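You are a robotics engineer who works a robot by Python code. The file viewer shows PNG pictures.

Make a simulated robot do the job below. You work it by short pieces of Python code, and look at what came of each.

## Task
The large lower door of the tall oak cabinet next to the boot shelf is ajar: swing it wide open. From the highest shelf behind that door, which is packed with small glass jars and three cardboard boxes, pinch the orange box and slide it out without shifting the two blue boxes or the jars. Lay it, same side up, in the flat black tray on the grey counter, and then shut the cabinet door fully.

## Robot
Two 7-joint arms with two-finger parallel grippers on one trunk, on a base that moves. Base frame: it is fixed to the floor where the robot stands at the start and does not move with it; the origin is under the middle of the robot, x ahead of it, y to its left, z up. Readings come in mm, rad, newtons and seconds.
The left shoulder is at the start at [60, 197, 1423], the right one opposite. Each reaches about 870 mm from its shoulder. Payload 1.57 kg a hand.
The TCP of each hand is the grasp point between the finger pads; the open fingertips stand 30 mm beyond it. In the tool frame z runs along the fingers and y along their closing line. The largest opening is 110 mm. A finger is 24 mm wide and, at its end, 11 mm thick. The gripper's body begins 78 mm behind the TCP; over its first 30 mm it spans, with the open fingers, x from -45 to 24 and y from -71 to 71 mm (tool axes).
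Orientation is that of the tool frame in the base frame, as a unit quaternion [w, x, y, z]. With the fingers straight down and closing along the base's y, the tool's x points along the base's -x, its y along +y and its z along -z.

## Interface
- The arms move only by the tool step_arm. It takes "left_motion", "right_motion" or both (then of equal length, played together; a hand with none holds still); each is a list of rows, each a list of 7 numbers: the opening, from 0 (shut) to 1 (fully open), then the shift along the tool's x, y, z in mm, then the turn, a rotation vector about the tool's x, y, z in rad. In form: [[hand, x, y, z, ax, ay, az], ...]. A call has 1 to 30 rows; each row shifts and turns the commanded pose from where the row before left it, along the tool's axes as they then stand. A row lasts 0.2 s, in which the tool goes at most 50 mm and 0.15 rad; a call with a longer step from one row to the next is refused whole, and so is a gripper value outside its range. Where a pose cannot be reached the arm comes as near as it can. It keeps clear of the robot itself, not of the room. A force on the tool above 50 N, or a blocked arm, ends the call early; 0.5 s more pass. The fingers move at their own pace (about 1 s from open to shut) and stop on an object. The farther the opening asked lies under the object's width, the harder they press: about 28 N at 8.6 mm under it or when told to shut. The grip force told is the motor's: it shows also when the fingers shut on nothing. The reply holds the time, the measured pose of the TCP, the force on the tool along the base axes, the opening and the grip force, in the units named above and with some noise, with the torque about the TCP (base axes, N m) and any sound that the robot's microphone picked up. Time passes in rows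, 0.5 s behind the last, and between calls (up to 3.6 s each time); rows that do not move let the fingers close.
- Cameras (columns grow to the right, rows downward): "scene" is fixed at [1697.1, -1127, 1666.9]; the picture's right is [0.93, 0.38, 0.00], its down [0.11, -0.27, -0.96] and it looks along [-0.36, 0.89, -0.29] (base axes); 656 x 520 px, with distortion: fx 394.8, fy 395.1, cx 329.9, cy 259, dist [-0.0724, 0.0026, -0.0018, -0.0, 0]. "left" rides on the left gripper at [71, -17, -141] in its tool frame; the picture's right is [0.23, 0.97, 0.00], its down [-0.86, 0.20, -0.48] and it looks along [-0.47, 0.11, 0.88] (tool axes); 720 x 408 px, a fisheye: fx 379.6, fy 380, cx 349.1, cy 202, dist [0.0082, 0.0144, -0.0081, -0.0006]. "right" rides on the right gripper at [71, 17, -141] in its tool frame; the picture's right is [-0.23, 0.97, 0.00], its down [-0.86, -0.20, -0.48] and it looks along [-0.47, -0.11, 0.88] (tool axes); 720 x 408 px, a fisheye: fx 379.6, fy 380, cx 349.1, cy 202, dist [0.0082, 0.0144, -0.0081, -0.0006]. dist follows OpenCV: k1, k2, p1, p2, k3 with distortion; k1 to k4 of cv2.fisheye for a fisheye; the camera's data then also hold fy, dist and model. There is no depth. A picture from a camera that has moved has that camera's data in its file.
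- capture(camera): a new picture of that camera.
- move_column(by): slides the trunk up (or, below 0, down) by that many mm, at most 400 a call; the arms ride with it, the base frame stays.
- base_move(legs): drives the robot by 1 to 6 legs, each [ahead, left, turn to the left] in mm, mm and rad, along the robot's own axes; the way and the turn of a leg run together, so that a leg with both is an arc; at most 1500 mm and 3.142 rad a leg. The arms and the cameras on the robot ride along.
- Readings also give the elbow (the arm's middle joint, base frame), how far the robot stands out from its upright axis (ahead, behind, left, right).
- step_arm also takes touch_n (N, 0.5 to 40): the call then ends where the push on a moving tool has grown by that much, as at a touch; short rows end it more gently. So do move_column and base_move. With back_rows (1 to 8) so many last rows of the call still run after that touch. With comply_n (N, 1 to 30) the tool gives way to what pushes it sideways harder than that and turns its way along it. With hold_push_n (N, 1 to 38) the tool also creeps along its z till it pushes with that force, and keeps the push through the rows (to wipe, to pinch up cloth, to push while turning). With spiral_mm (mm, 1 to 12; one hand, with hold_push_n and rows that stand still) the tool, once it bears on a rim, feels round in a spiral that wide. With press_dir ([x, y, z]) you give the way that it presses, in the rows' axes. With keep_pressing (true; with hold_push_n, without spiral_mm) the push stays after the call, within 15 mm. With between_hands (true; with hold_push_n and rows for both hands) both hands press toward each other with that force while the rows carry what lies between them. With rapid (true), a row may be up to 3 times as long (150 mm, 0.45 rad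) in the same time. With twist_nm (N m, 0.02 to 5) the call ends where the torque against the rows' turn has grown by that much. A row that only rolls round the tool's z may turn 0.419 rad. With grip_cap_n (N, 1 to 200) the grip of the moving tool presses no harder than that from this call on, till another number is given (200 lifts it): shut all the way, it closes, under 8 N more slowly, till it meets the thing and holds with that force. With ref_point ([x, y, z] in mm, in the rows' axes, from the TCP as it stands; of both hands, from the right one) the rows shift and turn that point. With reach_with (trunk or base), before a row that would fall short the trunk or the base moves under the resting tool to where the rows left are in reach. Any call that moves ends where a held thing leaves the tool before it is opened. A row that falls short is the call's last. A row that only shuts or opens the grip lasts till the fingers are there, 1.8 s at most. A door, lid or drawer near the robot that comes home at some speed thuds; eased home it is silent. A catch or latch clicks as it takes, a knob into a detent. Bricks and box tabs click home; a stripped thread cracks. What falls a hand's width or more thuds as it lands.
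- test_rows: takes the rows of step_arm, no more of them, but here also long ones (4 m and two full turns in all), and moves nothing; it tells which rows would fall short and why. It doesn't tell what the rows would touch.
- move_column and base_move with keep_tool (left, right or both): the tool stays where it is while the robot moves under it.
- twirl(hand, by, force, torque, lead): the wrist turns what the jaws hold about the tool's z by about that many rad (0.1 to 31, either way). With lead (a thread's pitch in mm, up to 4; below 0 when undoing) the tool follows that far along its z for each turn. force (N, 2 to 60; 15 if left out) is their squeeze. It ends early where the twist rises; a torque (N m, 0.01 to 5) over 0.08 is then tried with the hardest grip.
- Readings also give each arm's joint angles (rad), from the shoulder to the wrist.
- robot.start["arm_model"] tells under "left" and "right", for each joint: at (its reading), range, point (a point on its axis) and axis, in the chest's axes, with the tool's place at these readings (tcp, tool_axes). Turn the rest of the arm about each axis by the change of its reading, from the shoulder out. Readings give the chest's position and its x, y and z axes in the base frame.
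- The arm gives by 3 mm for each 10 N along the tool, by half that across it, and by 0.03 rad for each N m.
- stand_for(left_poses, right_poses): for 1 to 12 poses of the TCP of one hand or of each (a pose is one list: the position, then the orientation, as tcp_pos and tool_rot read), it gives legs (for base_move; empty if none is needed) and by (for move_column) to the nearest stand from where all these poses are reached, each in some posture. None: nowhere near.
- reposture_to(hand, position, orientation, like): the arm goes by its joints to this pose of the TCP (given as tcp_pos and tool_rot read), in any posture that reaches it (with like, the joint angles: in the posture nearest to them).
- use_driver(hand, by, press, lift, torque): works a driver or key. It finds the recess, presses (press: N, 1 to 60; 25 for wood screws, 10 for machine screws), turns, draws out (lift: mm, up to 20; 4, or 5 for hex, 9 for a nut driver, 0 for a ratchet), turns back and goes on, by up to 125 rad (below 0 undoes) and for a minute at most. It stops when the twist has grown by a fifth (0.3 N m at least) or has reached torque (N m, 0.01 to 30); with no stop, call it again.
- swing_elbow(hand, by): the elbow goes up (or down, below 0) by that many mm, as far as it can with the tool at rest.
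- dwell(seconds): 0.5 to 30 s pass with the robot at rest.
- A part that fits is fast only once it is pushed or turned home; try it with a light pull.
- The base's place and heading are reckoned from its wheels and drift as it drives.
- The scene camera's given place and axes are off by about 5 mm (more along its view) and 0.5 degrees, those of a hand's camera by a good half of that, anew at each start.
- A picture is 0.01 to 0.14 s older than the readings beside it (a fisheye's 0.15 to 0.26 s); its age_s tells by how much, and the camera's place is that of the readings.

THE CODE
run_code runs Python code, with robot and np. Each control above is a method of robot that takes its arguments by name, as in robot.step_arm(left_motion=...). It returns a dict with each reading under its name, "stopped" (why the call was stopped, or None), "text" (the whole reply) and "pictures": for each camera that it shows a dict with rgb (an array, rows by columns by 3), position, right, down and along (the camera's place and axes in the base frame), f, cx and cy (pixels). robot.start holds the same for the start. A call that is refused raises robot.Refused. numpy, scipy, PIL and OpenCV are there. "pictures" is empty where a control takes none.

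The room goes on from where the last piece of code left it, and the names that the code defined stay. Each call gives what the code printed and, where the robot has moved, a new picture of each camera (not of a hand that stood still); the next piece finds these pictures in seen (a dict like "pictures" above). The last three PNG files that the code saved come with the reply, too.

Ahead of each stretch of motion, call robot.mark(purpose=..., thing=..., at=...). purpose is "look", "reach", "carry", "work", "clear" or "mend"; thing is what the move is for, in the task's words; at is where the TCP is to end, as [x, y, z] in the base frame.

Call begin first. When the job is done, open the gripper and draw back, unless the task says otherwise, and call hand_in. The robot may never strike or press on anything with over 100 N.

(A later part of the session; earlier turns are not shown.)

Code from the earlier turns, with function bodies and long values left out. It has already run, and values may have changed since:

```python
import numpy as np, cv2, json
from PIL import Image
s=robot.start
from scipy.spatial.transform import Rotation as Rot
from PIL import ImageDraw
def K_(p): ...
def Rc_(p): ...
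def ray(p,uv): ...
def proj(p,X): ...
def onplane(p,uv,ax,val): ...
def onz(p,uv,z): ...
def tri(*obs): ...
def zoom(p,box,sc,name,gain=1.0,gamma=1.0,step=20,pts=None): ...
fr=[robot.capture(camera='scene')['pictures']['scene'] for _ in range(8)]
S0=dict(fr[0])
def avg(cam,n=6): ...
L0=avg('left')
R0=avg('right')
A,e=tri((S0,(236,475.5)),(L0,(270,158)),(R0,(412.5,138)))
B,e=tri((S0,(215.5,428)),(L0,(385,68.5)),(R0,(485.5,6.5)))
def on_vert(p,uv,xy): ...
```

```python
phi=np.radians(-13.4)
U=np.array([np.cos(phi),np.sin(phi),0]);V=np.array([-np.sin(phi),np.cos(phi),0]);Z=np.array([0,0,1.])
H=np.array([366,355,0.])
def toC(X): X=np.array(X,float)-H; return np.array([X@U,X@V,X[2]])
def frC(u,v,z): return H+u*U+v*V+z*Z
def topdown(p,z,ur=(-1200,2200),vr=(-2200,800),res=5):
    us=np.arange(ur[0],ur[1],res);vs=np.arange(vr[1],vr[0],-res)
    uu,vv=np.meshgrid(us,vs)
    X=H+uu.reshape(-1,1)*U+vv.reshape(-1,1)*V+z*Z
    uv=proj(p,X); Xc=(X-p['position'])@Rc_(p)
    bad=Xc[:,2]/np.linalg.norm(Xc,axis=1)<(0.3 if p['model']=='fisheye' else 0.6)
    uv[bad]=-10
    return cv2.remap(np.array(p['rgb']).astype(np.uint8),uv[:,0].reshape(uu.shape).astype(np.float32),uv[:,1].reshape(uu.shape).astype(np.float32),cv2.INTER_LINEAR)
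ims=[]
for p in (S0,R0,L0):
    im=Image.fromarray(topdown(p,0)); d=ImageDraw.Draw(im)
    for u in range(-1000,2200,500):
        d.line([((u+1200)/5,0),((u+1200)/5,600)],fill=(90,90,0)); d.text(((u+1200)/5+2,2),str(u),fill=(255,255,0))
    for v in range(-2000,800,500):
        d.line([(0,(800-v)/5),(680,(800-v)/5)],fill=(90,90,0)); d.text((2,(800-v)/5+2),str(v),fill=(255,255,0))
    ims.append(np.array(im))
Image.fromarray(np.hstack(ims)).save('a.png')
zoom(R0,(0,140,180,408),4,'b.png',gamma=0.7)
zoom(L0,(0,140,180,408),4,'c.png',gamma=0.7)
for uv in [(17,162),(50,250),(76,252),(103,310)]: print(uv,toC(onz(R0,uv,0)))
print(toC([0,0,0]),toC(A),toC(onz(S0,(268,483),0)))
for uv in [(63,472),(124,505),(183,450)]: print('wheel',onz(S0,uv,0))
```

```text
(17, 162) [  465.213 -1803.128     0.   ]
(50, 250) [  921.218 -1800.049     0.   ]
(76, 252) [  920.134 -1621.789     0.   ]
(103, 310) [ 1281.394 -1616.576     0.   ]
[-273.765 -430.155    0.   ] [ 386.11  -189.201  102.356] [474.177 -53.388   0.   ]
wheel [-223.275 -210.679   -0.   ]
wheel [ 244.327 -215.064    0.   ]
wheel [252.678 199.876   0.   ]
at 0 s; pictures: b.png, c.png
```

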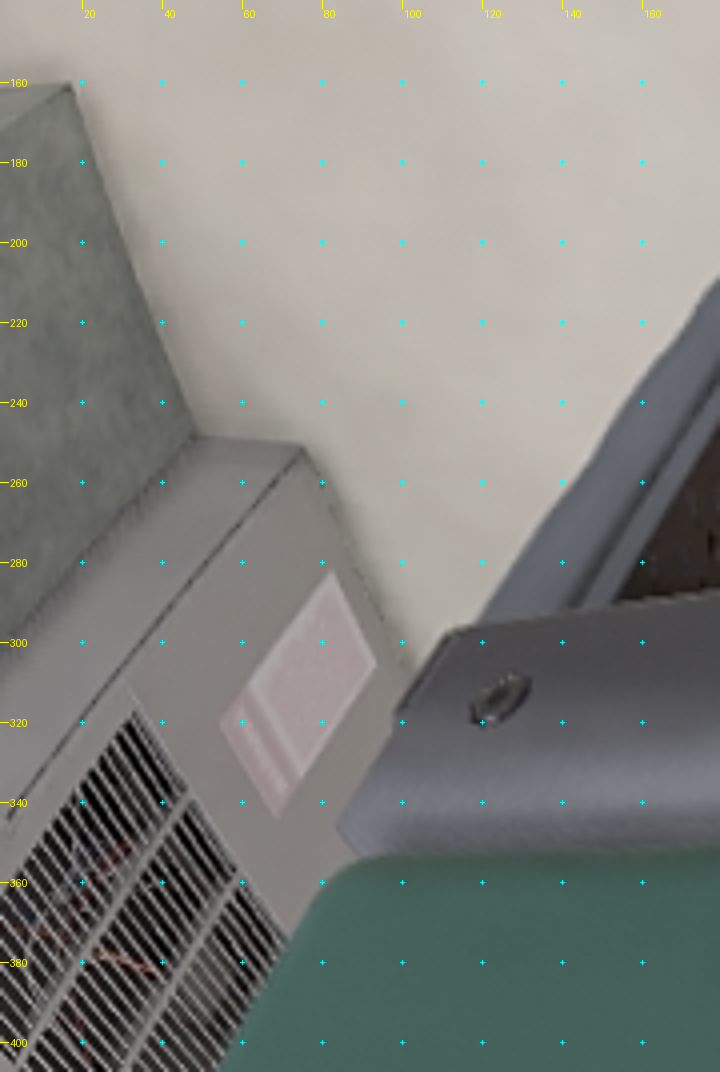

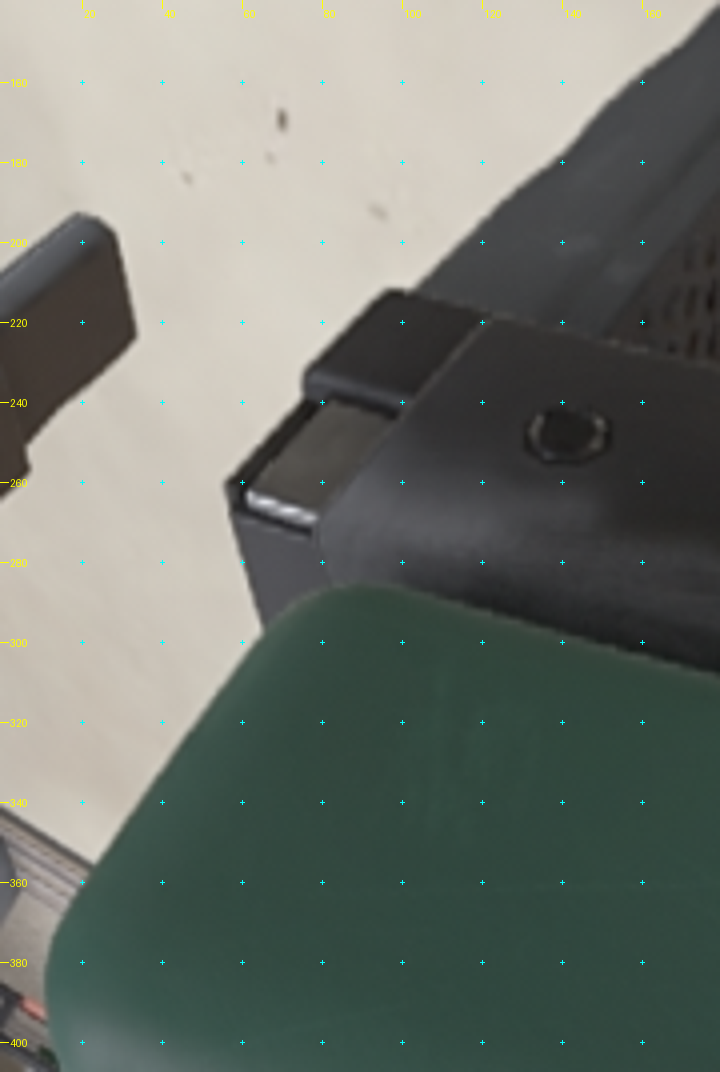

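View /workdir/runs/start0/a.png

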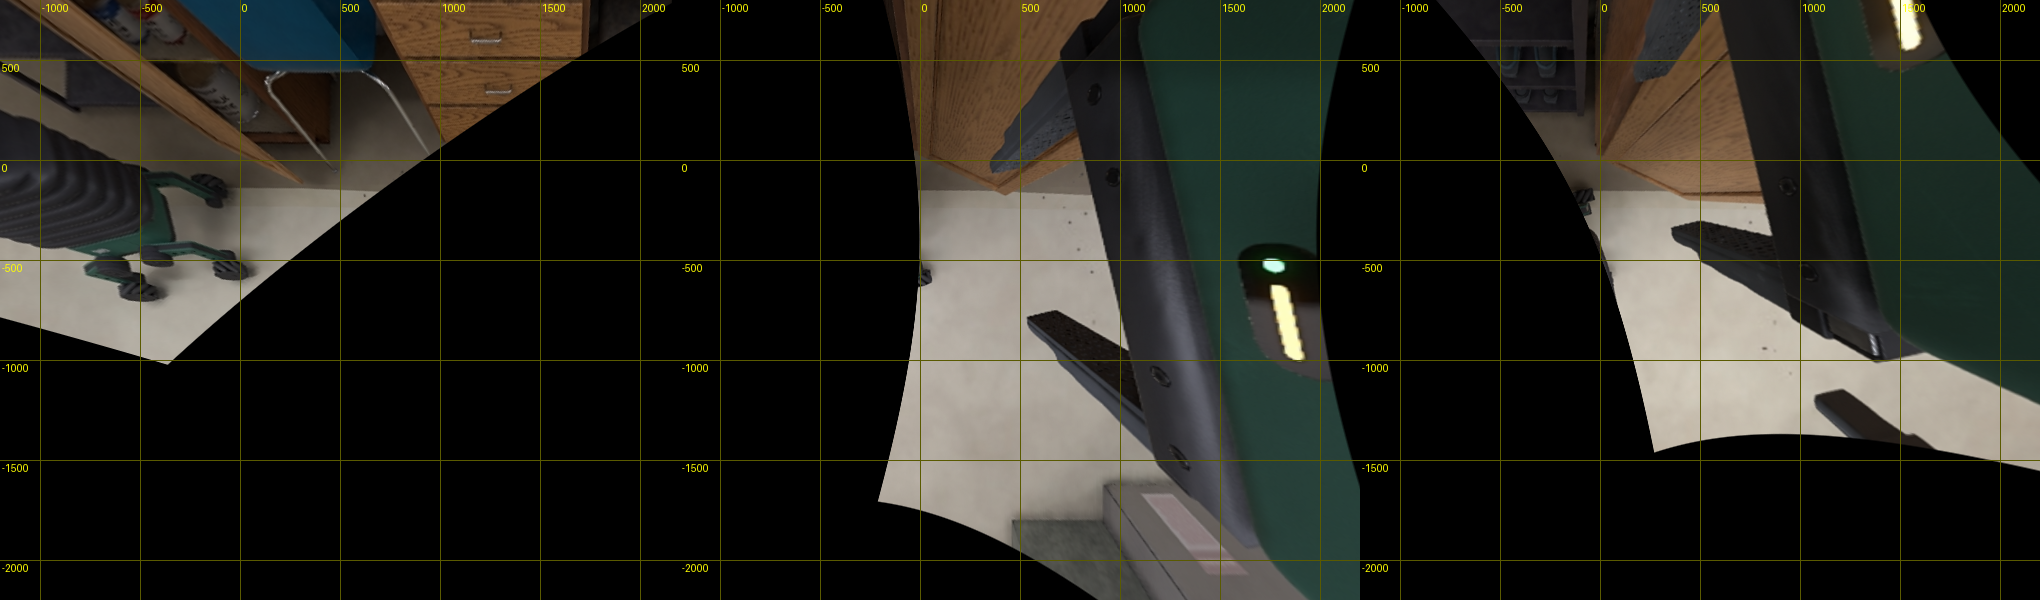

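```python
from scipy.optimize import least_squares
AM=s['arm_model']
def fk(h,q):
    m=AM[h];R=np.eye(3);t=np.zeros(3);pts=[]
    for i in range(7):
        a=np.array(m['axis'][i]);a=a/np.linalg.norm(a);p=np.array(m['point'][i])
        pts.append(R@p+t)
        Ri=Rot.from_rotvec(a*(q[i]-m['at'][i])).as_matrix()
        t=t+R@(p-Ri@p);R=R@Ri
    return R@np.array(m['tcp'])+t,R@np.array(m['tool_axes']).T,np.array(pts)
def ik(h,pos,Rm,q0,chest,w=0.5):
    cp,cR=chest; p=cR.T@(pos-cp);Rt=cR.T@Rm
    rg=np.array(AM[h]['range']); q0=np.clip(q0,rg[:,0]+1e-3,rg[:,1]-1e-3)
    def f(q):
        a,b,_=fk(h,q); return np.r_[a-p,300*Rot.from_matrix(b@Rt.T).as_rotvec(),w*(q-q0)]
    r=least_squares(f,q0,bounds=(rg[:,0],rg[:,1]))
    return r.x,np.linalg.norm(r.fun[:6]),fk(h,r.x)[2]@cR.T+cp
def chest_at(u,v,hd,dz=0):
    Rz=Rot.from_euler('z',hd).as_matrix()
    return frC(u,v,0)+Rz@np.array([-9.8,-14.6,1424.8+dz]),Rz@np.array(s['chest axes']).T
def onv(p,uv,v):
    o,d=ray(p,uv); return o+d*(v-(o-H)@V)/(d@V)
def onu(p,uv,u):
    o,d=ray(p,uv); return o+d*(u-(o-H)@U)/(d@U)
print('upper knob base',toC(onv(S0,(244,154),-5)),'head',toC(onv(S0,(239,153),-30)))
print('upper door br',toC(onv(S0,(249,161.5),-5)),'bl',toC(onv(S0,(185.5,160),-5)))
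print('opening tr',toC(onv(S0,(249.3,173),14)))
for v in (35,60):print('shelf edge',toC(onv(S0,(217,250.5),v)),toC(onv(S0,(254,259.5),v)))
th=np.radians(26); dd=np.cos(th)*U-np.sin(th)*V; nn=-np.sin(th)*U-np.cos(th)*V
for uv,off in (((203.5,181),0),((198.8,181),24)):
    o,d=ray(S0,uv); X=o+d*(off-(o-H)@nn)/(d@nn); print('knob',X,toC(X),(X-H)@dd)
def tool_R(yaw,pitch,roll):
    """yaw: deg to the right of +V; pitch: deg down; roll 0: camera below, 180: camera on top, +90: camera on the left"""
    y,p_,r=np.radians([yaw,pitch,roll])
    f=np.sin(y)*U+np.cos(y)*V
    z=np.cos(p_)*f-np.sin(p_)*Z; x=-np.sin(p_)*f-np.cos(p_)*Z; yy=np.cross(z,x)
    return np.c_[x,yy,z]@Rot.from_euler('z',r).as_matrix()
print(tool_R(0,0,90)[:,0]@U)
HD=phi+np.pi/2
def knobC(t,r=403,off=22):
    t=np.radians(t); return frC(r*np.cos(t)-off*np.sin(t),-r*np.sin(t)-off*np.cos(t),1522)
for (u0,v0) in ((150,-850),(280,-830)):
  for roll in (90,-90):
    ch=chest_at(u0,v0,HD); q=np.array(s['left_joint angles']); print(u0,v0,roll)
    for t,yaw in ((26,15),(50,25),(75,35),(100,45),(110,50)):
        Rm=tool_R(yaw,0,roll); q,e,pts=ik('left',knobC(t)-18*Rm[:,2],Rm,q,ch)
        print('  ',t,q,round(e,1),toC(pts[3]))
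```

```text
upper knob base [ 403.91   -5.   1618.25] head [ 402.472  -30.    1622.867]
upper door br [ 430.852   -5.    1589.256] bl [   3.162   -5.    1586.887]
opening tr [ 408.793   14.    1541.643]
shelf edge [ 130.932   35.    1161.725] [ 385.893   35.    1161.244]
shelf edge [  98.673   60.    1150.914] [ 359.09    60.    1150.422]
knob [ 662.34   111.584 1520.863] [ 344.683 -168.113 1520.863] 383.49539649239864
knob [ 673.844   71.076 1524.985] [ 365.262 -204.853 1524.985] 418.09657851414164
-1.0
150 -850 90
   26 [-1.58   1.172 -1.459  1.575  0.049 -0.237 -0.461] 0.0 [ 237.343 -755.654 1540.575]
   50 [-1.967  0.945 -1.687  2.333 -0.194 -0.805 -0.486] 0.0 [ 192.853 -852.094 1608.906]
   75 [-2.251  0.301 -2.469  2.566 -0.992 -1.18  -0.795] 32.7 [  14.132 -812.368 1728.455]
   100 [-1.778 -0.15  -2.566  2.277 -1.631 -1.516 -0.831] 0.0 [-120.766 -753.854 1726.278]
   110 [-1.747 -0.314 -2.566  2.015 -1.788 -1.527 -0.698] 21.0 [-169.591 -747.495 1709.794]
150 -850 -90
   26 [-0.296  0.689  0.699  1.575  0.687 -0.969  0.636] 0.0 [  34.77  -586.112 1646.14 ]
   50 [-0.062  0.103  0.634  2.333  0.333 -0.889  1.293] 0.0 [ -26.031 -729.471 1729.622]
   75 [-0.678 -0.314 -0.716  2.566 -0.962 -0.819  2.061] 32.8 [-113.096 -828.588 1727.258]
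   100 [-1.219 -0.314 -1.924  2.278 -1.728 -1.314  2.334] 0.0 [-163.192 -794.192 1715.19 ]
   110 [-1.747 -0.314 -2.566  2.014 -1.788 -1.527  2.444] 21.0 [-169.591 -747.495 1709.794]
280 -830 90
   26 [-0.609  0.317 -0.043  2.008  0.434 -0.798 -1.87 ] 0.0 [ 152.616 -660.495 1707.713]
   50 [-1.061 -0.202 -0.763  2.566 -0.175 -0.83  -1.593] 6.8 [  34.976 -765.007 1733.029]
   75 [-0.443 -0.314 -1.078  2.566 -1.491 -1.143 -0.906] 5.1 [  16.705 -827.17  1724.168]
   100 [-1.556 -0.314 -2.566  2.001 -1.854 -1.6   -0.688] 25.9 [ -45.177 -750.775 1709.794]
   110 [-1.541 -0.314 -2.566  1.875 -1.889 -1.593 -0.574] 87.6 [ -45.424 -752.619 1709.794]
280 -830 -90
   26 [-0.011  0.384  0.658  2.008  0.47  -0.892  1.014] 0.0 [ 102.462 -626.22  1701.07 ]
   50 [ 0.639 -0.215  0.821  2.566 -0.341 -0.911  1.946] 6.7 [ 125.592 -787.179 1732.184]
   75 [ 1.521 -0.184  0.731  2.566 -1.379 -1.56   2.293] 5.1 [ 111.375 -746.309 1733.774]
   100 [ 1.502  0.421  0.511  1.913 -1.88  -1.625  2.443] 0.0 [ -74.245 -740.339 1694.45 ]
   110 [ 1.407  0.678  0.473  1.49  -1.985 -1.71   2.62 ] 0.0 [-134.595 -716.725 1645.642]
at 0 s; pictures: none, as the robot has not moved
```

```python
from scipy.spatial.transform import Slerp
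def q2R(q): return Rot.from_quat([q[1],q[2],q[3],q[0]]).as_matrix()
def R2q(Rm): q=Rot.from_matrix(Rm).as_quat(); return [float(q[3]),*map(float,q[:3])]
st=dict(s)
def upd(r):
    st.update({k:v for k,v in r.items() if k!='pictures'}); return r
def pose(h): return np.array(st[h+'_tcp_pos'],float),q2R(st[h+'_tool_rot'])
def rows_from(p0,poses,g):
    p,Rm=p0;rows=[]
    g=np.broadcast_to(g,(len(poses),))
    for (p1,R1),gi in zip(poses,g):
        rows.append([float(gi),*map(float,Rm.T@(p1-p)),*map(float,Rot.from_matrix(Rm.T@R1).as_rotvec())]);p,Rm=p1,R1
    return rows
def virt(ps,u0,v0,hd,dz=0):
    # where a world pose would lie relative to the robot now, if the robot stood at (u0,v0,hd)
    x,y,h0=st['robot x, y, heading'];Rz=Rot.from_euler('z',h0-hd).as_matrix()
    return [(Rz@(p-frC(u0,v0,dz))+np.array([x,y,0]),Rz@Rm) for p,Rm in ps]
def door_poses(ts,yaws,roll,pitch=0):
    out=[]
    for t,y in zip(ts,yaws):
        Rm=tool_R(y,pitch,roll);out.append((knobC(t)-18*Rm[:,2],Rm))
    return out
ts=np.linspace(26,105,8);yaws=np.linspace(-10,45,8)
for (u0,v0,dz) in ((150,-950,0),(300,-950,0),(150,-900,-200),(300,-900,-200)):
  for roll in (90,-90):
    ps=door_poses(ts,yaws,roll); pre=(ps[0][0]-120*ps[0][1][:,2],ps[0][1]); post=(ps[-1][0]-60*ps[-1][1][:,2],ps[-1][1])
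    r=robot.test_rows(left_motion=rows_from(pose('left'),virt([pre]+ps+[post],u0,v0,HD,dz),0.5))
    print(u0,v0,dz,roll,r['text'])
print(r.keys())
```

```text
150 -950 0 90 left hand would fall short: row 1, 2, 3, 4, 5, 6, 7, 8, 9, 10 (row 1: the arm would meet the other arm; short by 532.0 mm and 1.414 rad; another posture of the arm reaches the last pose; with reach_with the robot looks for a place from which the rows are in reach)
150 -950 0 -90 left hand would fall short: row 1, 2, 3, 4, 5, 6 (row 1: joint 4 at its end (1 is at the shoulder); short by 544.0 mm and 1.588 rad; another posture of the arm reaches the last pose; with reach_with the robot looks for a place from which the rows are in reach)
300 -950 0 90 left hand would fall short: row 1, 2, 3, 4 (row 1: the arm would meet the other arm; short by 396.0 mm and 1.152 rad; another posture of the arm reaches the last pose; with reach_with the robot looks for a place from which the rows are in reach)
300 -950 0 -90 left hand would fall short: row 1, 2, 3, 4 (row 1: joint 4 at its end (1 is at the shoulder); short by 509.0 mm and 1.641 rad; another posture of the arm reaches the last pose; with reach_with the robot looks for a place from which the rows are in reach)
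150 -900 -200 90 left hand would fall short: row 1, 2, 3, 4, 5, 6, 7, 8, 9, 10 (row 1: the arm would meet the other arm; short by 609.0 mm and 1.361 rad; another posture of the arm reaches the last pose; with reach_with the robot looks for a place from which the rows are in reach)
150 -900 -200 -90 left hand would fall short: row 1, 2, 3, 4, 5, 6, 7, 8, 9, 10 (row 1: joint 4 at its end (1 is at the shoulder); short by 756.0 mm and 1.868 rad; another posture of the arm reaches the last pose; with reach_with the robot looks for a place from which the rows are in reach)
300 -900 -200 90 left hand would fall short: row 1, 2, 3, 4, 5, 6, 7, 8, 9, 10 (row 1: the arm would meet the other arm; short by 479.0 mm and 1.152 rad; another posture of the arm reaches the last pose; with reach_with the robot looks for a place from which the rows are in reach)
300 -900 -200 -90 left hand would fall short: row 1 (row 1: joint 4 at its end (1 is at the shoulder); short by 699.0 mm and 1.868 rad; another posture of the arm reaches the last pose; with reach_with the robot looks for a place from which the rows are in reach)
dict_keys(['stopped', 'text', 'left hand would fall short', 'pictures'])
at 0 s; pictures: scene
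```

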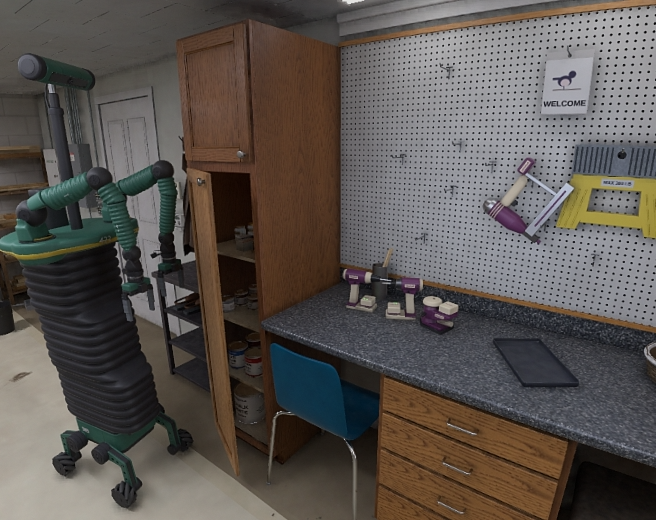

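```python
def chest_now(): return np.array(st['chest position'],float),Rot.from_matrix(np.array(st['chest axes'],float).T).as_matrix()
def ease(n):
    t=np.arange(1,n+1)/n; return 0.5*t+0.5*(3*t*t-2*t**3)
def jpath(h,target,n=None,qseed=None,chest=None,vmax=45,wmax=0.135):
    ch=chest or chest_now(); q0=np.array(st[h+'_joint angles']); p0,R0_=pose(h)
    q1,e,pts=ik(h,target[0],target[1],q0 if qseed is None else np.array(qseed),ch)
    def F(q):
        a,b,_=fk(h,q); return ch[1]@a+ch[0],Rot.from_matrix(ch[1]@b).as_matrix()
    a0,b0=F(q0);a1,b1=F(q1)
    r0=Rot.from_matrix(R0_@b0.T).as_rotvec();r1=Rot.from_matrix(target[1]@b1.T).as_rotvec()
    for m in ([n] if n else range(2,90)):
        out=[]
        for t in ease(m):
            a,b=F(q0+t*(q1-q0)); out.append((a+(1-t)*(p0-a0)+t*(target[0]-a1),Rot.from_rotvec((1-t)*r0+t*r1).as_matrix()@b))
        rw=np.array(rows_from((p0,R0_),out,0))
        if np.linalg.norm(rw[:,1:4],axis=1).max()<vmax and np.linalg.norm(rw[:,4:],axis=1).max()<wmax: break
    return out,q1,e
ts=np.linspace(26,105,8)
for (u0,v0,dz,ya,yb,pit) in ((270,-980,0,5,40,0),(270,-960,60,5,40,15),(270,-940,60,5,40,0)):
  for roll in (90,-90):
    ps=door_poses(ts,np.linspace(ya,yb,8),roll,pit); pre=(ps[0][0]-120*ps[0][1][:,2],ps[0][1]); post=(ps[-1][0]-60*ps[-1][1][:,2],ps[-1][1])
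    vp=virt([pre]+ps+[post],u0,v0,HD,dz)
    jp,q1,e=jpath('left',vp[0],n=12,qseed=[-0.5,0.5,0,1.8,0.5,-0.8,-1.8*np.sign(roll)])
    r=robot.test_rows(left_motion=rows_from(pose('left'),jp+vp[1:],0.5))
    print(u0,v0,dz,roll,r['text'])
    q=q1
    for p,Rm in vp:
        q,e,pts=ik('left',p,Rm,q,chest_now()); print('    ',q,round(e,1))
```

```text
270 -980 0 90 every row is in reach
     [-0.632  0.432 -0.002  1.826  0.761 -0.847 -2.132] 0.0
     [-0.536  0.748 -0.037  1.282  0.803 -0.605 -2.249] 0.0
     [-0.413  0.486  0.046  1.738  0.438 -0.707 -1.935] 0.0
     [-0.264  0.283  0.056  2.058  0.08  -0.773 -1.644] 0.0
     [-0.1    0.143 -0.022  2.257 -0.361 -0.862 -1.327] 0.0
     [ 0.08   0.109 -0.161  2.303 -0.817 -1.033 -1.049] 0.0
     [ 0.261  0.206 -0.288  2.181 -1.157 -1.269 -0.856] 0.0
     [ 0.426  0.4   -0.354  1.909 -1.334 -1.503 -0.71 ] 0.0
     [ 0.582  0.655 -0.355  1.493 -1.386 -1.678 -0.536] 0.0
     [ 0.682  0.663 -0.39   1.489 -1.431 -1.797 -0.542] 0.0
270 -980 0 -90 every row is in reach
     [-0.704  0.433 -0.09   1.826  0.765 -0.826  1.038] 0.0
     [-0.586  0.751 -0.119  1.282  0.814 -0.58   0.935] 0.0
     [-0.474  0.486 -0.031  1.738  0.432 -0.695  1.246] 0.0
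     [-0.332  0.283 -0.021  2.058  0.072 -0.771  1.525] 0.0
     [-0.173  0.143 -0.099  2.257 -0.364 -0.866  1.827] 0.0
     [ 0.007  0.11  -0.237  2.303 -0.817 -1.038  2.1  ] 0.0
     [ 0.192  0.211 -0.363  2.181 -1.151 -1.283  2.292] 0.0
     [ 0.37   0.409 -0.423  1.909 -1.318 -1.527  2.438] 0.0
     [ 0.542  0.665 -0.416  1.493 -1.356 -1.704  2.611] 0.0
     [ 0.642  0.674 -0.449  1.489 -1.401 -1.823  2.603] 0.0
270 -960 60 90 every row is in reach
     [-0.615  0.357  0.033  1.801  1.131 -0.606 -2.474] 0.0
     [-0.524  0.707  0.001  1.33   1.195 -0.457 -2.607] 0.0
     [-0.325  0.453  0.174  1.772  0.702 -0.503 -2.203] 0.0
     [-0.076  0.25   0.282  2.089  0.211 -0.512 -1.799] 0.0
     [ 0.129  0.096  0.23   2.288 -0.438 -0.581 -1.285] 0.0
     [ 0.31   0.055  0.08   2.337 -1.006 -0.783 -0.935] 0.0
     [ 0.479  0.147 -0.058  2.219 -1.382 -1.035 -0.776] 0.0
     [ 0.612  0.335 -0.141  1.954 -1.599 -1.27  -0.677] 0.0
     [ 0.716  0.585 -0.17   1.553 -1.706 -1.469 -0.551] 0.0
     [ 0.809  0.571 -0.21   1.527 -1.756 -1.592 -0.54 ] 0.0
270 -960 60 -90 every row is in reach
     [-0.665  0.357 -0.027  1.801  1.134 -0.591  0.681] 0.0
     [-0.56   0.707 -0.055  1.33   1.207 -0.435  0.553] 0.0
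     [-0.36   0.45   0.13   1.772  0.693 -0.493  0.963] 0.0
     [-0.118  0.247  0.236  2.089  0.199 -0.509  1.363] 0.0
     [ 0.082  0.095  0.181  2.288 -0.442 -0.583  1.864] 0.0
     [ 0.263  0.054  0.032  2.337 -1.006 -0.785  2.208] 0.0
     [ 0.433  0.148 -0.107  2.219 -1.38  -1.042  2.367] 0.0
     [ 0.572  0.337 -0.187  1.954 -1.59  -1.283  2.464] 0.0
     [ 0.686  0.588 -0.212  1.553 -1.689 -1.486  2.589] 0.0
     [ 0.779  0.574 -0.252  1.527 -1.739 -1.609  2.599] 0.0
270 -940 60 90 left hand would fall short: row 9, 10, 11, 12, 13, 14 (row 9: the arm would meet the other arm; short by 40.0 mm and 0.105 rad; another posture of the arm reaches the last pose; with reach_with the robot looks for a place from which the rows are in reach)
     [-0.667  0.475  0.028  2.002  0.717 -1.045 -1.999] 0.0
     [-0.562  0.733 -0.013  1.525  0.672 -0.805 -2.065] 0.0
     [-0.48   0.511  0.014  1.936  0.404 -0.92  -1.831] 0.0
     [-0.361  0.334 -0.011  2.248  0.104 -1.014 -1.622] 0.0
     [-0.195  0.213 -0.111  2.448 -0.293 -1.113 -1.414] 0.0
     [ 0.012  0.192 -0.271  2.49  -0.759 -1.255 -1.217] 0.0
     [ 0.213  0.294 -0.411  2.352 -1.133 -1.451 -1.053] 0.0
     [ 0.388  0.48  -0.472  2.071 -1.327 -1.651 -0.908] 0.0
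     [ 0.549  0.707 -0.465  1.669 -1.379 -1.801 -0.734] 0.0
     [ 0.653  0.729 -0.504  1.646 -1.443 -1.917 -0.745] 0.0
270 -940 60 -90 left hand would fall short: row 9, 10, 11, 12, 13 (row 9: the arm would meet the other arm; short by 23.0 mm and 0.07 rad; another posture of the arm reaches the last pose; with reach_with the robot looks for a place from which the rows are in reach)
     [-0.738  0.475 -0.056  2.002  0.724 -1.024  1.171] 0.0
     [-0.616  0.735 -0.091  1.525  0.682 -0.782  1.116] 0.0
     [-0.544  0.512 -0.063  1.936  0.403 -0.908  1.347] 0.0
     [-0.431  0.335 -0.089  2.248  0.101 -1.011  1.546] 0.0
     [-0.269  0.215 -0.188  2.448 -0.295 -1.117  1.744] 0.0
     [-0.061  0.196 -0.347  2.49  -0.757 -1.265  1.936] 0.0
     [ 0.146  0.303 -0.484  2.352 -1.125 -1.47   2.098] 0.0
     [ 0.334  0.494 -0.537  2.071 -1.309 -1.679  2.241] 0.0
     [ 0.509  0.721 -0.522  1.669 -1.351 -1.83   2.413] 0.0
     [ 0.615  0.744 -0.559  1.646 -1.414 -1.946  2.401] 0.0
at 0 s; pictures: scene
```

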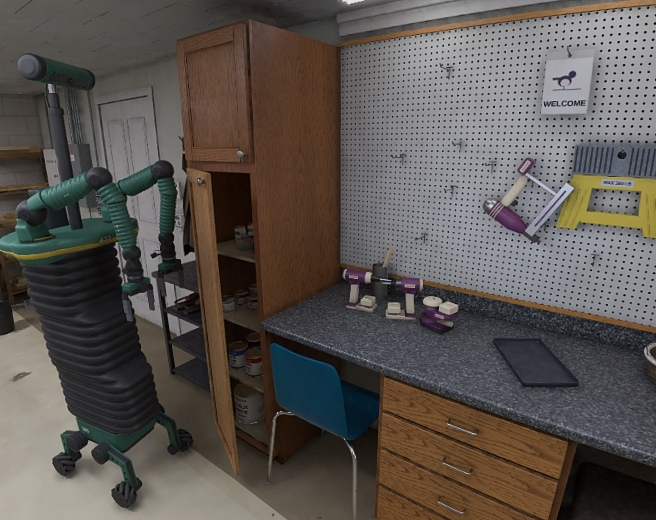

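```python
def leg_to(xy,hd):
    x,y,h0=st['robot x, y, heading']; d=Rot.from_euler('z',-h0).apply([xy[0]-x,xy[1]-y,0]); a=(hd-h0+np.pi)%(2*np.pi)-np.pi
    w=Rot.from_euler('z',-a/2).apply(d)/np.sinc(a/2/np.pi); return [float(w[0]),float(w[1]),float(a)]
def tcp_after(h,xy,hd):
    x,y,h0=st['robot x, y, heading']; return (Rot.from_euler('z',hd-h0).apply(pose(h)[0]-[x,y,0])+[xy[0],xy[1],0]).tolist()
tg=frC(270,-980,0); leg=leg_to(tg,HD); print(leg)
robot.mark(purpose='reach',thing='large lower door of the tall oak cabinet',at=tcp_after('left',tg,HD))
r=upd(robot.base_move(legs=[leg])); print(r['text']); print(toC([*st['robot x, y, heading'][:2],0]),HD)
```

```text
[-98.125609992244, -827.358173658099, 1.3369222070276567]
clock: 5.3
left_tcp_pos: [268.6, -326.2, 1000.5]
left_tool_rot: [-0.001, -0.604, 0.797, 0.003]
left_contact_force: [0.6, -0.2, -0.6]
left_torque: [-0.03, 0.04, 0.03]
left_gripper_width: 110.1
left_grip_force: 0.1
left_joint angles: [0.12, 1.031, -0.014, 2.358, -0.033, -0.251, -0.096]
left_elbow: [277.8, -290.4, 1552.6]
right_tcp_pos: [546.7, -328.4, 1001.5]
right_tool_rot: [-0.001, -0.603, 0.797, 0.001]
right_contact_force: [0.2, -0.1, -1.1]
right_torque: [0.01, 0.06, 0.01]
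right_gripper_width: 110.2
right_grip_force: 0.1
right_joint angles: [-0.424, 1.045, 0.047, 1.995, -0.403, 0.106, 0.848]
right_elbow: [566.8, -396.5, 1551.8]
trunk travel left (down, up): [-919.0, 71.0]
robot x, y, heading: [404.6, -682.8, 1.294]
stands out: [430.0, 326.0, 304.0, 298.0]
chest position: [409.6, -679.8, 1423.4]
chest axes: [[0.2725, 0.9622, -0.0022], [-0.9622, 0.2725, 0.0025], [0.003, 0.0015, 1.0]]
cut short: leg 1
[  278.057 -1000.601     0.   ] 1.3369222070276563
at 5 s; pictures: scene, right, left
```

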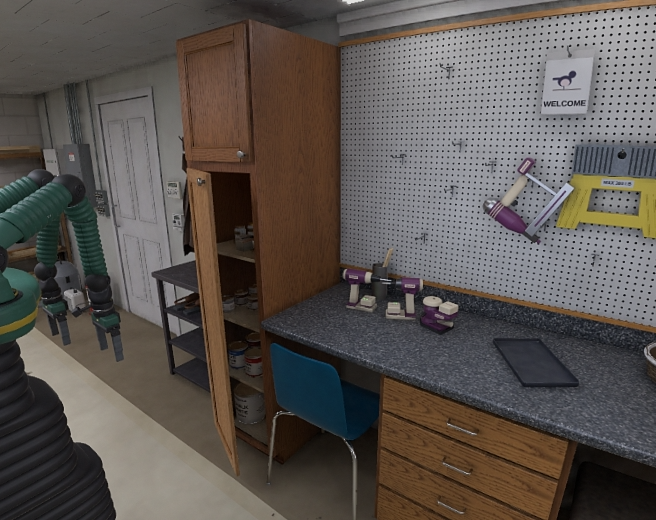

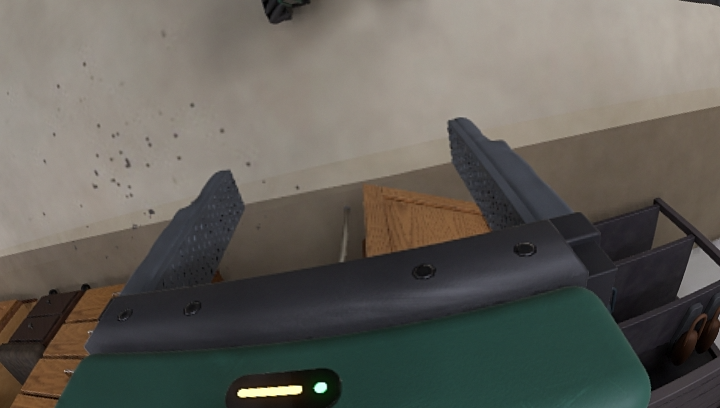

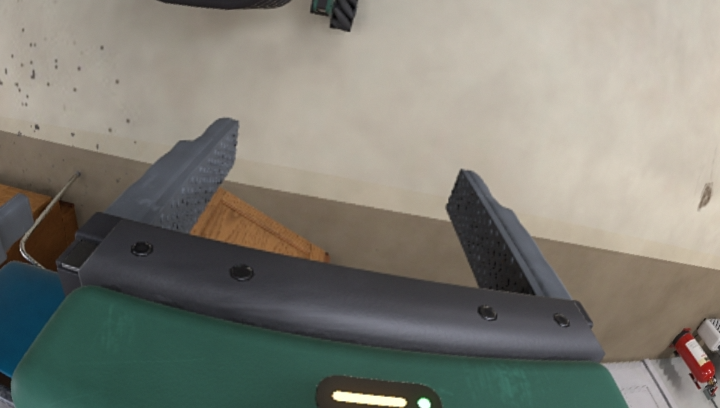

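```python
print(r['stopped'],[k for k in r])
S1=avg('scene');L1=avg('left');R1=avg('right')
def tips(h):
    p,Rm=pose(h);w=st[h+'_gripper_width']/2+5
    return [p+Rm@np.array([0,sg*w,30]) for sg in(-1,1)]
zoom(S1,(20,260,160,380),8,'a.png',gamma=0.7,step=10,pts=proj(S1,tips('left')+tips('right')))
zoom(L1,(160,140,400,300),5,'b.png',gamma=0.8,step=10,pts=proj(L1,[A,B]))
zoom(R1,(320,140,560,300),5,'c.png',gamma=0.8,step=10,pts=proj(R1,[A,B]))
for p,uvs in ((L1,[(2,131),(718,276)]),(R1,[(2,257),(718,104)]),(R0,[(428,2),(405,245)]),(S0,[(191,447),(260,499)])):
    a,b=[toC(onz(p,uv,0)) for uv in uvs];print(a,b,np.degrees(np.arctan((b-a)[1]/(b-a)[0])))
```

```text
None ['stopped', 'text', 'clock', 'left_tcp_pos', 'left_tool_rot', 'left_contact_force', 'left_torque', 'left_gripper_width', 'left_grip_force', 'left_joint angles', 'left_elbow', 'right_tcp_pos', 'right_tool_rot', 'right_contact_force', 'right_torque', 'right_gripper_width', 'right_grip_force', 'right_joint angles', 'right_elbow', 'trunk travel left (down, up)', 'robot x, y, heading', 'stands out', 'chest position', 'chest axes', 'cut short', 'pictures']
[1454.512 -210.973    0.   ] [-2379.151   -47.776     0.   ] -2.4375837509976663
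[2368.356 -266.28     0.   ] [-1178.829  -129.775     0.   ] -2.2038122586389015
[  -6.238 -150.6      0.   ] [ 837.203 -168.684    0.   ] -1.228299576554077
[ -57.934 -134.398    0.   ] [ 511.16  -148.607    0.   ] -1.430236786145732
at 5 s; pictures: a.png, b.png, c.png
```

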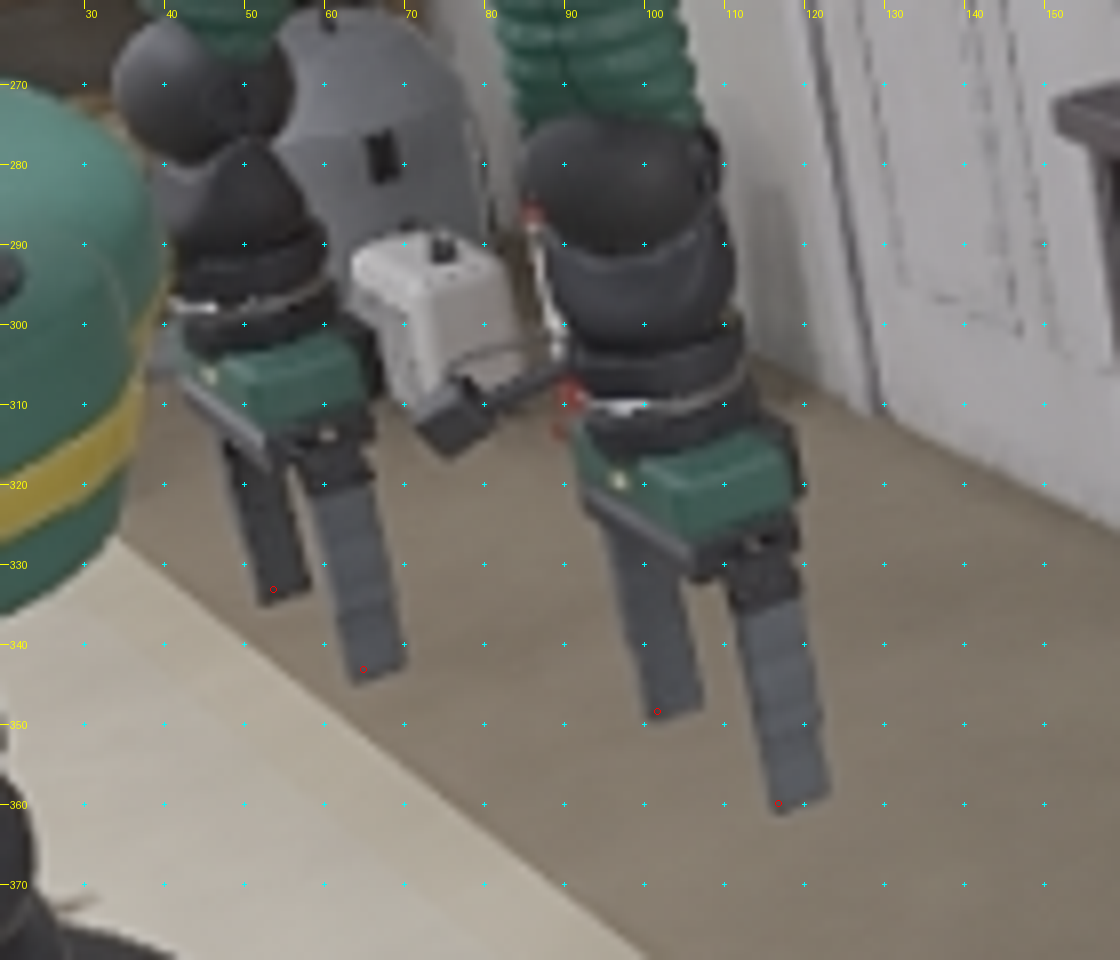

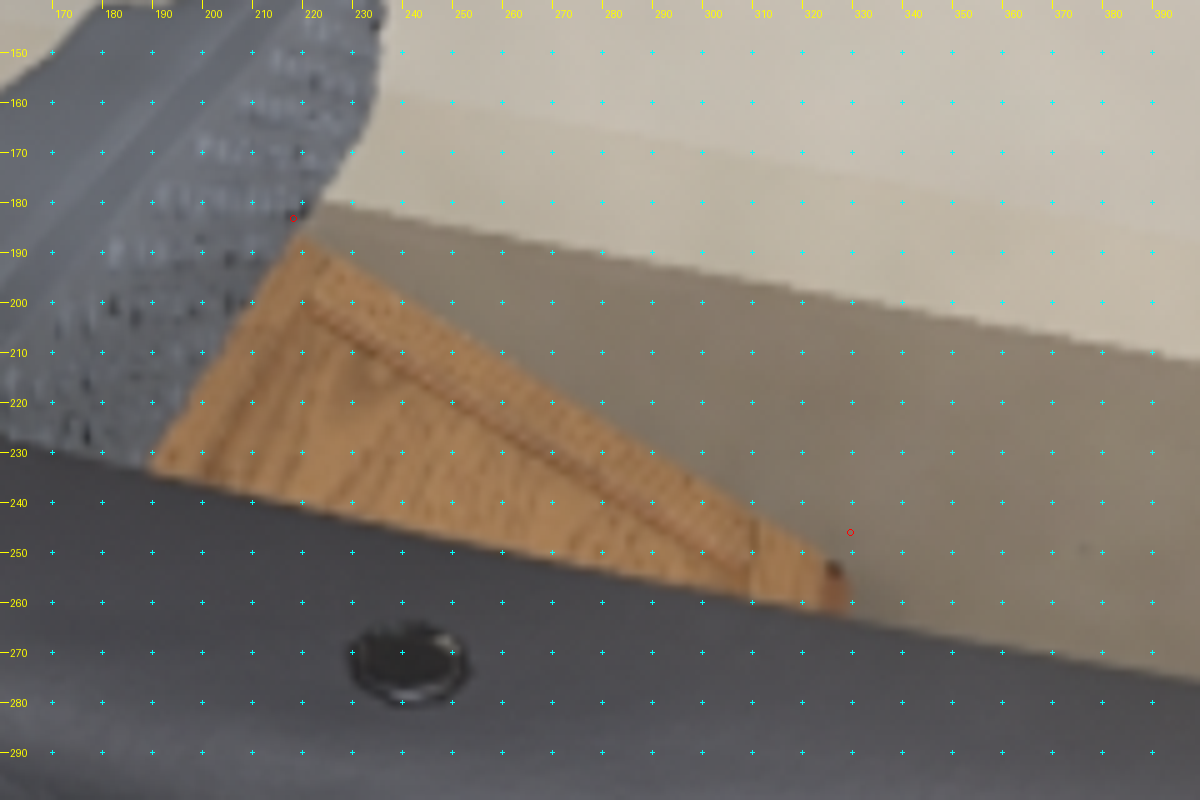

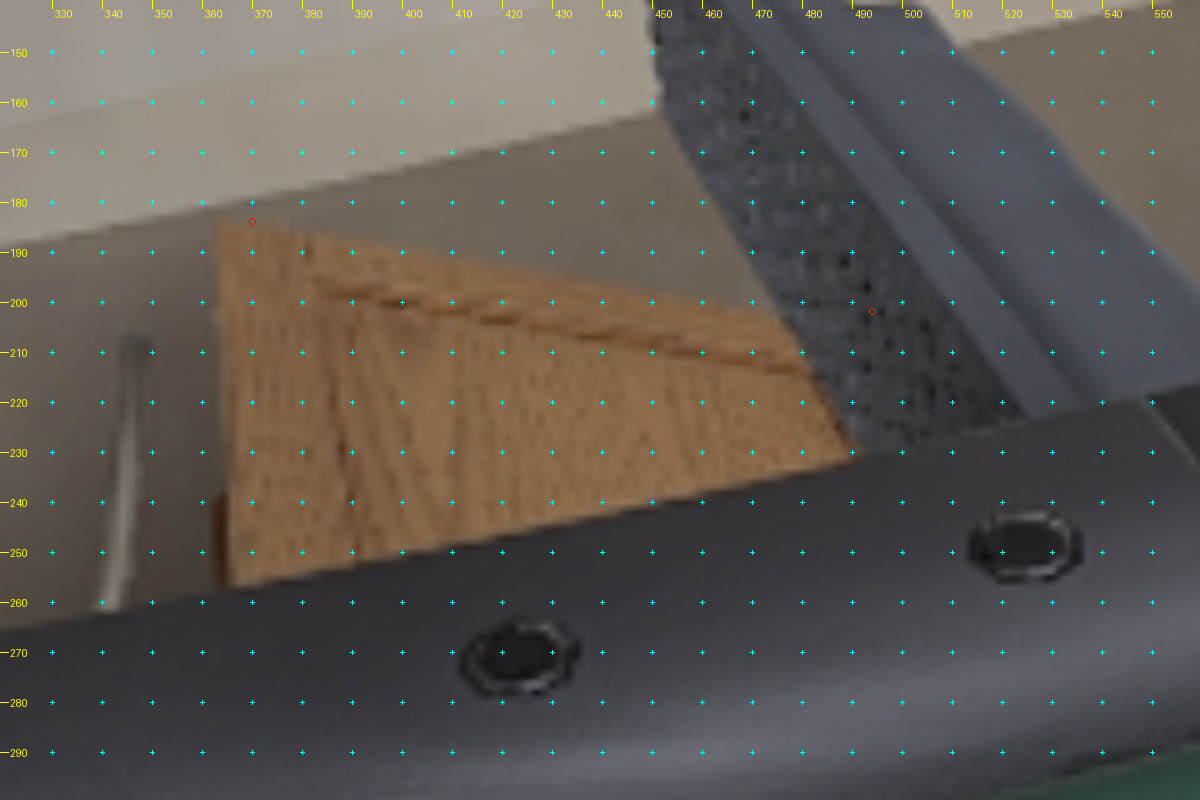

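```python
def do(h,poses,g,test=True,**kw):
    rows=rows_from(pose(h),poses,g)
    if test:
        t=robot.test_rows(**{h+'_motion':rows})
        if 'every row' not in t['text']: print('NOT RUN:',t['text']); return None
    r=upd(robot.step_arm(**{h+'_motion':rows},**kw)); rep(h,r); return r
def rep(h,r):
    known=set(s.keys())
    print('stopped',r['stopped'],{k:v for k,v in r.items() if k not in known})
    print('t',r['clock'],'C',toC(r[h+'_tcp_pos']),'F',r[h+'_contact_force'],'T',r[h+'_torque'],'w',r[h+'_gripper_width'],'gf',r[h+'_grip_force'],'q',r[h+'_joint angles'],'elbow',toC(r[h+'_elbow']),'chest',r['chest position'])
Rm=tool_R(5,0,-90); pre=(knobC(26)-150*Rm[:,2],Rm)
jp,q1,e=jpath('left',pre,qseed=[-0.7,0.43,-0.09,1.8,0.76,-0.8,1.04]); print(len(jp),q1,e)
print(np.array([toC(p) for p,_ in jp]))
robot.mark(purpose='reach',thing='knob of the large lower cabinet door',at=knobC(26).tolist())
r=do('left',jp,np.linspace(1,0.62,len(jp)))
```

```text
22 [-0.698  0.39  -0.107  1.875  0.777 -0.847  1.024] 0.00012134361933797386
[[  64.398 -667.182 1004.069]
 [  66.721 -645.289 1009.392]
 [  70.468 -620.104 1016.913]
 [  76.003 -592.277 1027.061]
 [  83.638 -562.555 1040.214]
 [  93.595 -531.773 1056.659]
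 [ 105.97  -500.825 1076.564]
 [ 120.712 -470.628 1099.949]
 [ 137.614 -442.065 1126.673]
 [ 156.317 -415.934 1156.435]
 [ 176.333 -392.898 1188.779]
 [ 197.083 -373.434 1223.117]
 [ 217.945 -357.813 1258.765]
 [ 238.304 -346.084 1294.973]
 [ 257.599 -338.089 1330.971]
 [ 275.368 -333.489 1366.007]
 [ 291.268 -331.799 1399.374]
 [ 305.092 -332.442 1430.44 ]
 [ 316.758 -334.788 1458.657]
 [ 326.298 -338.202 1483.566]
 [ 333.823 -342.079 1504.785]
 [ 339.496 -345.866 1522.   ]]
stopped None {"left joints allow a turn about the tool's z of": [0.524, -3.84]}
t 11.3 C [ 339.217 -348.577 1523.2  ] F [-1.1, -0.1, -0.5] T [0.05, 0.02, 0.01] w 66.7 gf 0.2 q [-0.171, 0.422, 0.471, 1.89, 0.698, -0.942, 0.897] elbow [ 133.307 -781.79  1694.5  ] chest [405.7, -678.5, 1422.4]
at 11 s; pictures: scene, left
```

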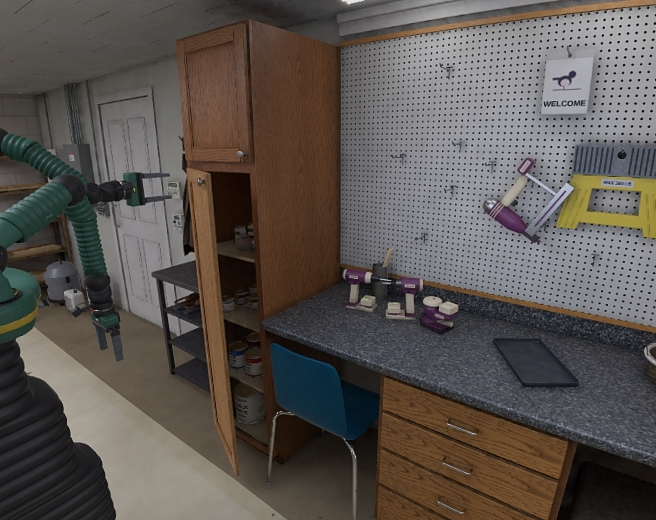

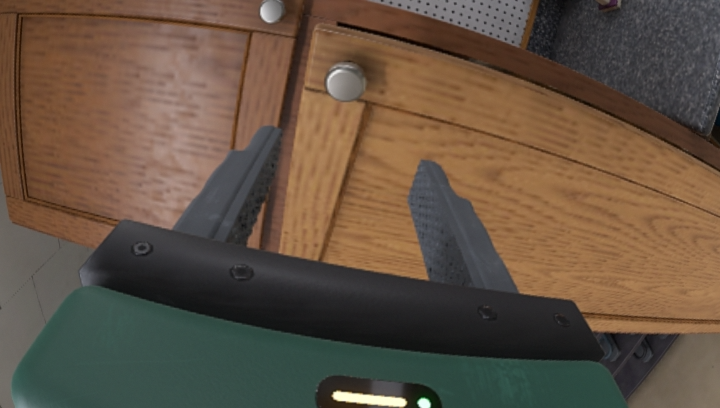

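```python
S2=avg('scene');L2=avg('left')
def tipcorners(h):
    p,Rm=pose(h);w=st[h+'_gripper_width']/2
    return [p+Rm@np.array([x,sg*w,30]) for sg in(-1,1) for x in (12,-12)]
zoom(L2,(230,0,450,220),6,'a.png',gamma=0.8,step=10,pts=proj(L2,[knobC(26)]+tipcorners('left')))
zoom(S2,(120,150,230,220),12,'b.png',gamma=0.8,step=10,pts=proj(S2,[knobC(26)]+tips('left')))
zoom(L2,(0,0,720,408),2,'c.png',gamma=0.8,step=20)
```

```text
at 11 s; pictures: a.png, b.png, c.png
```

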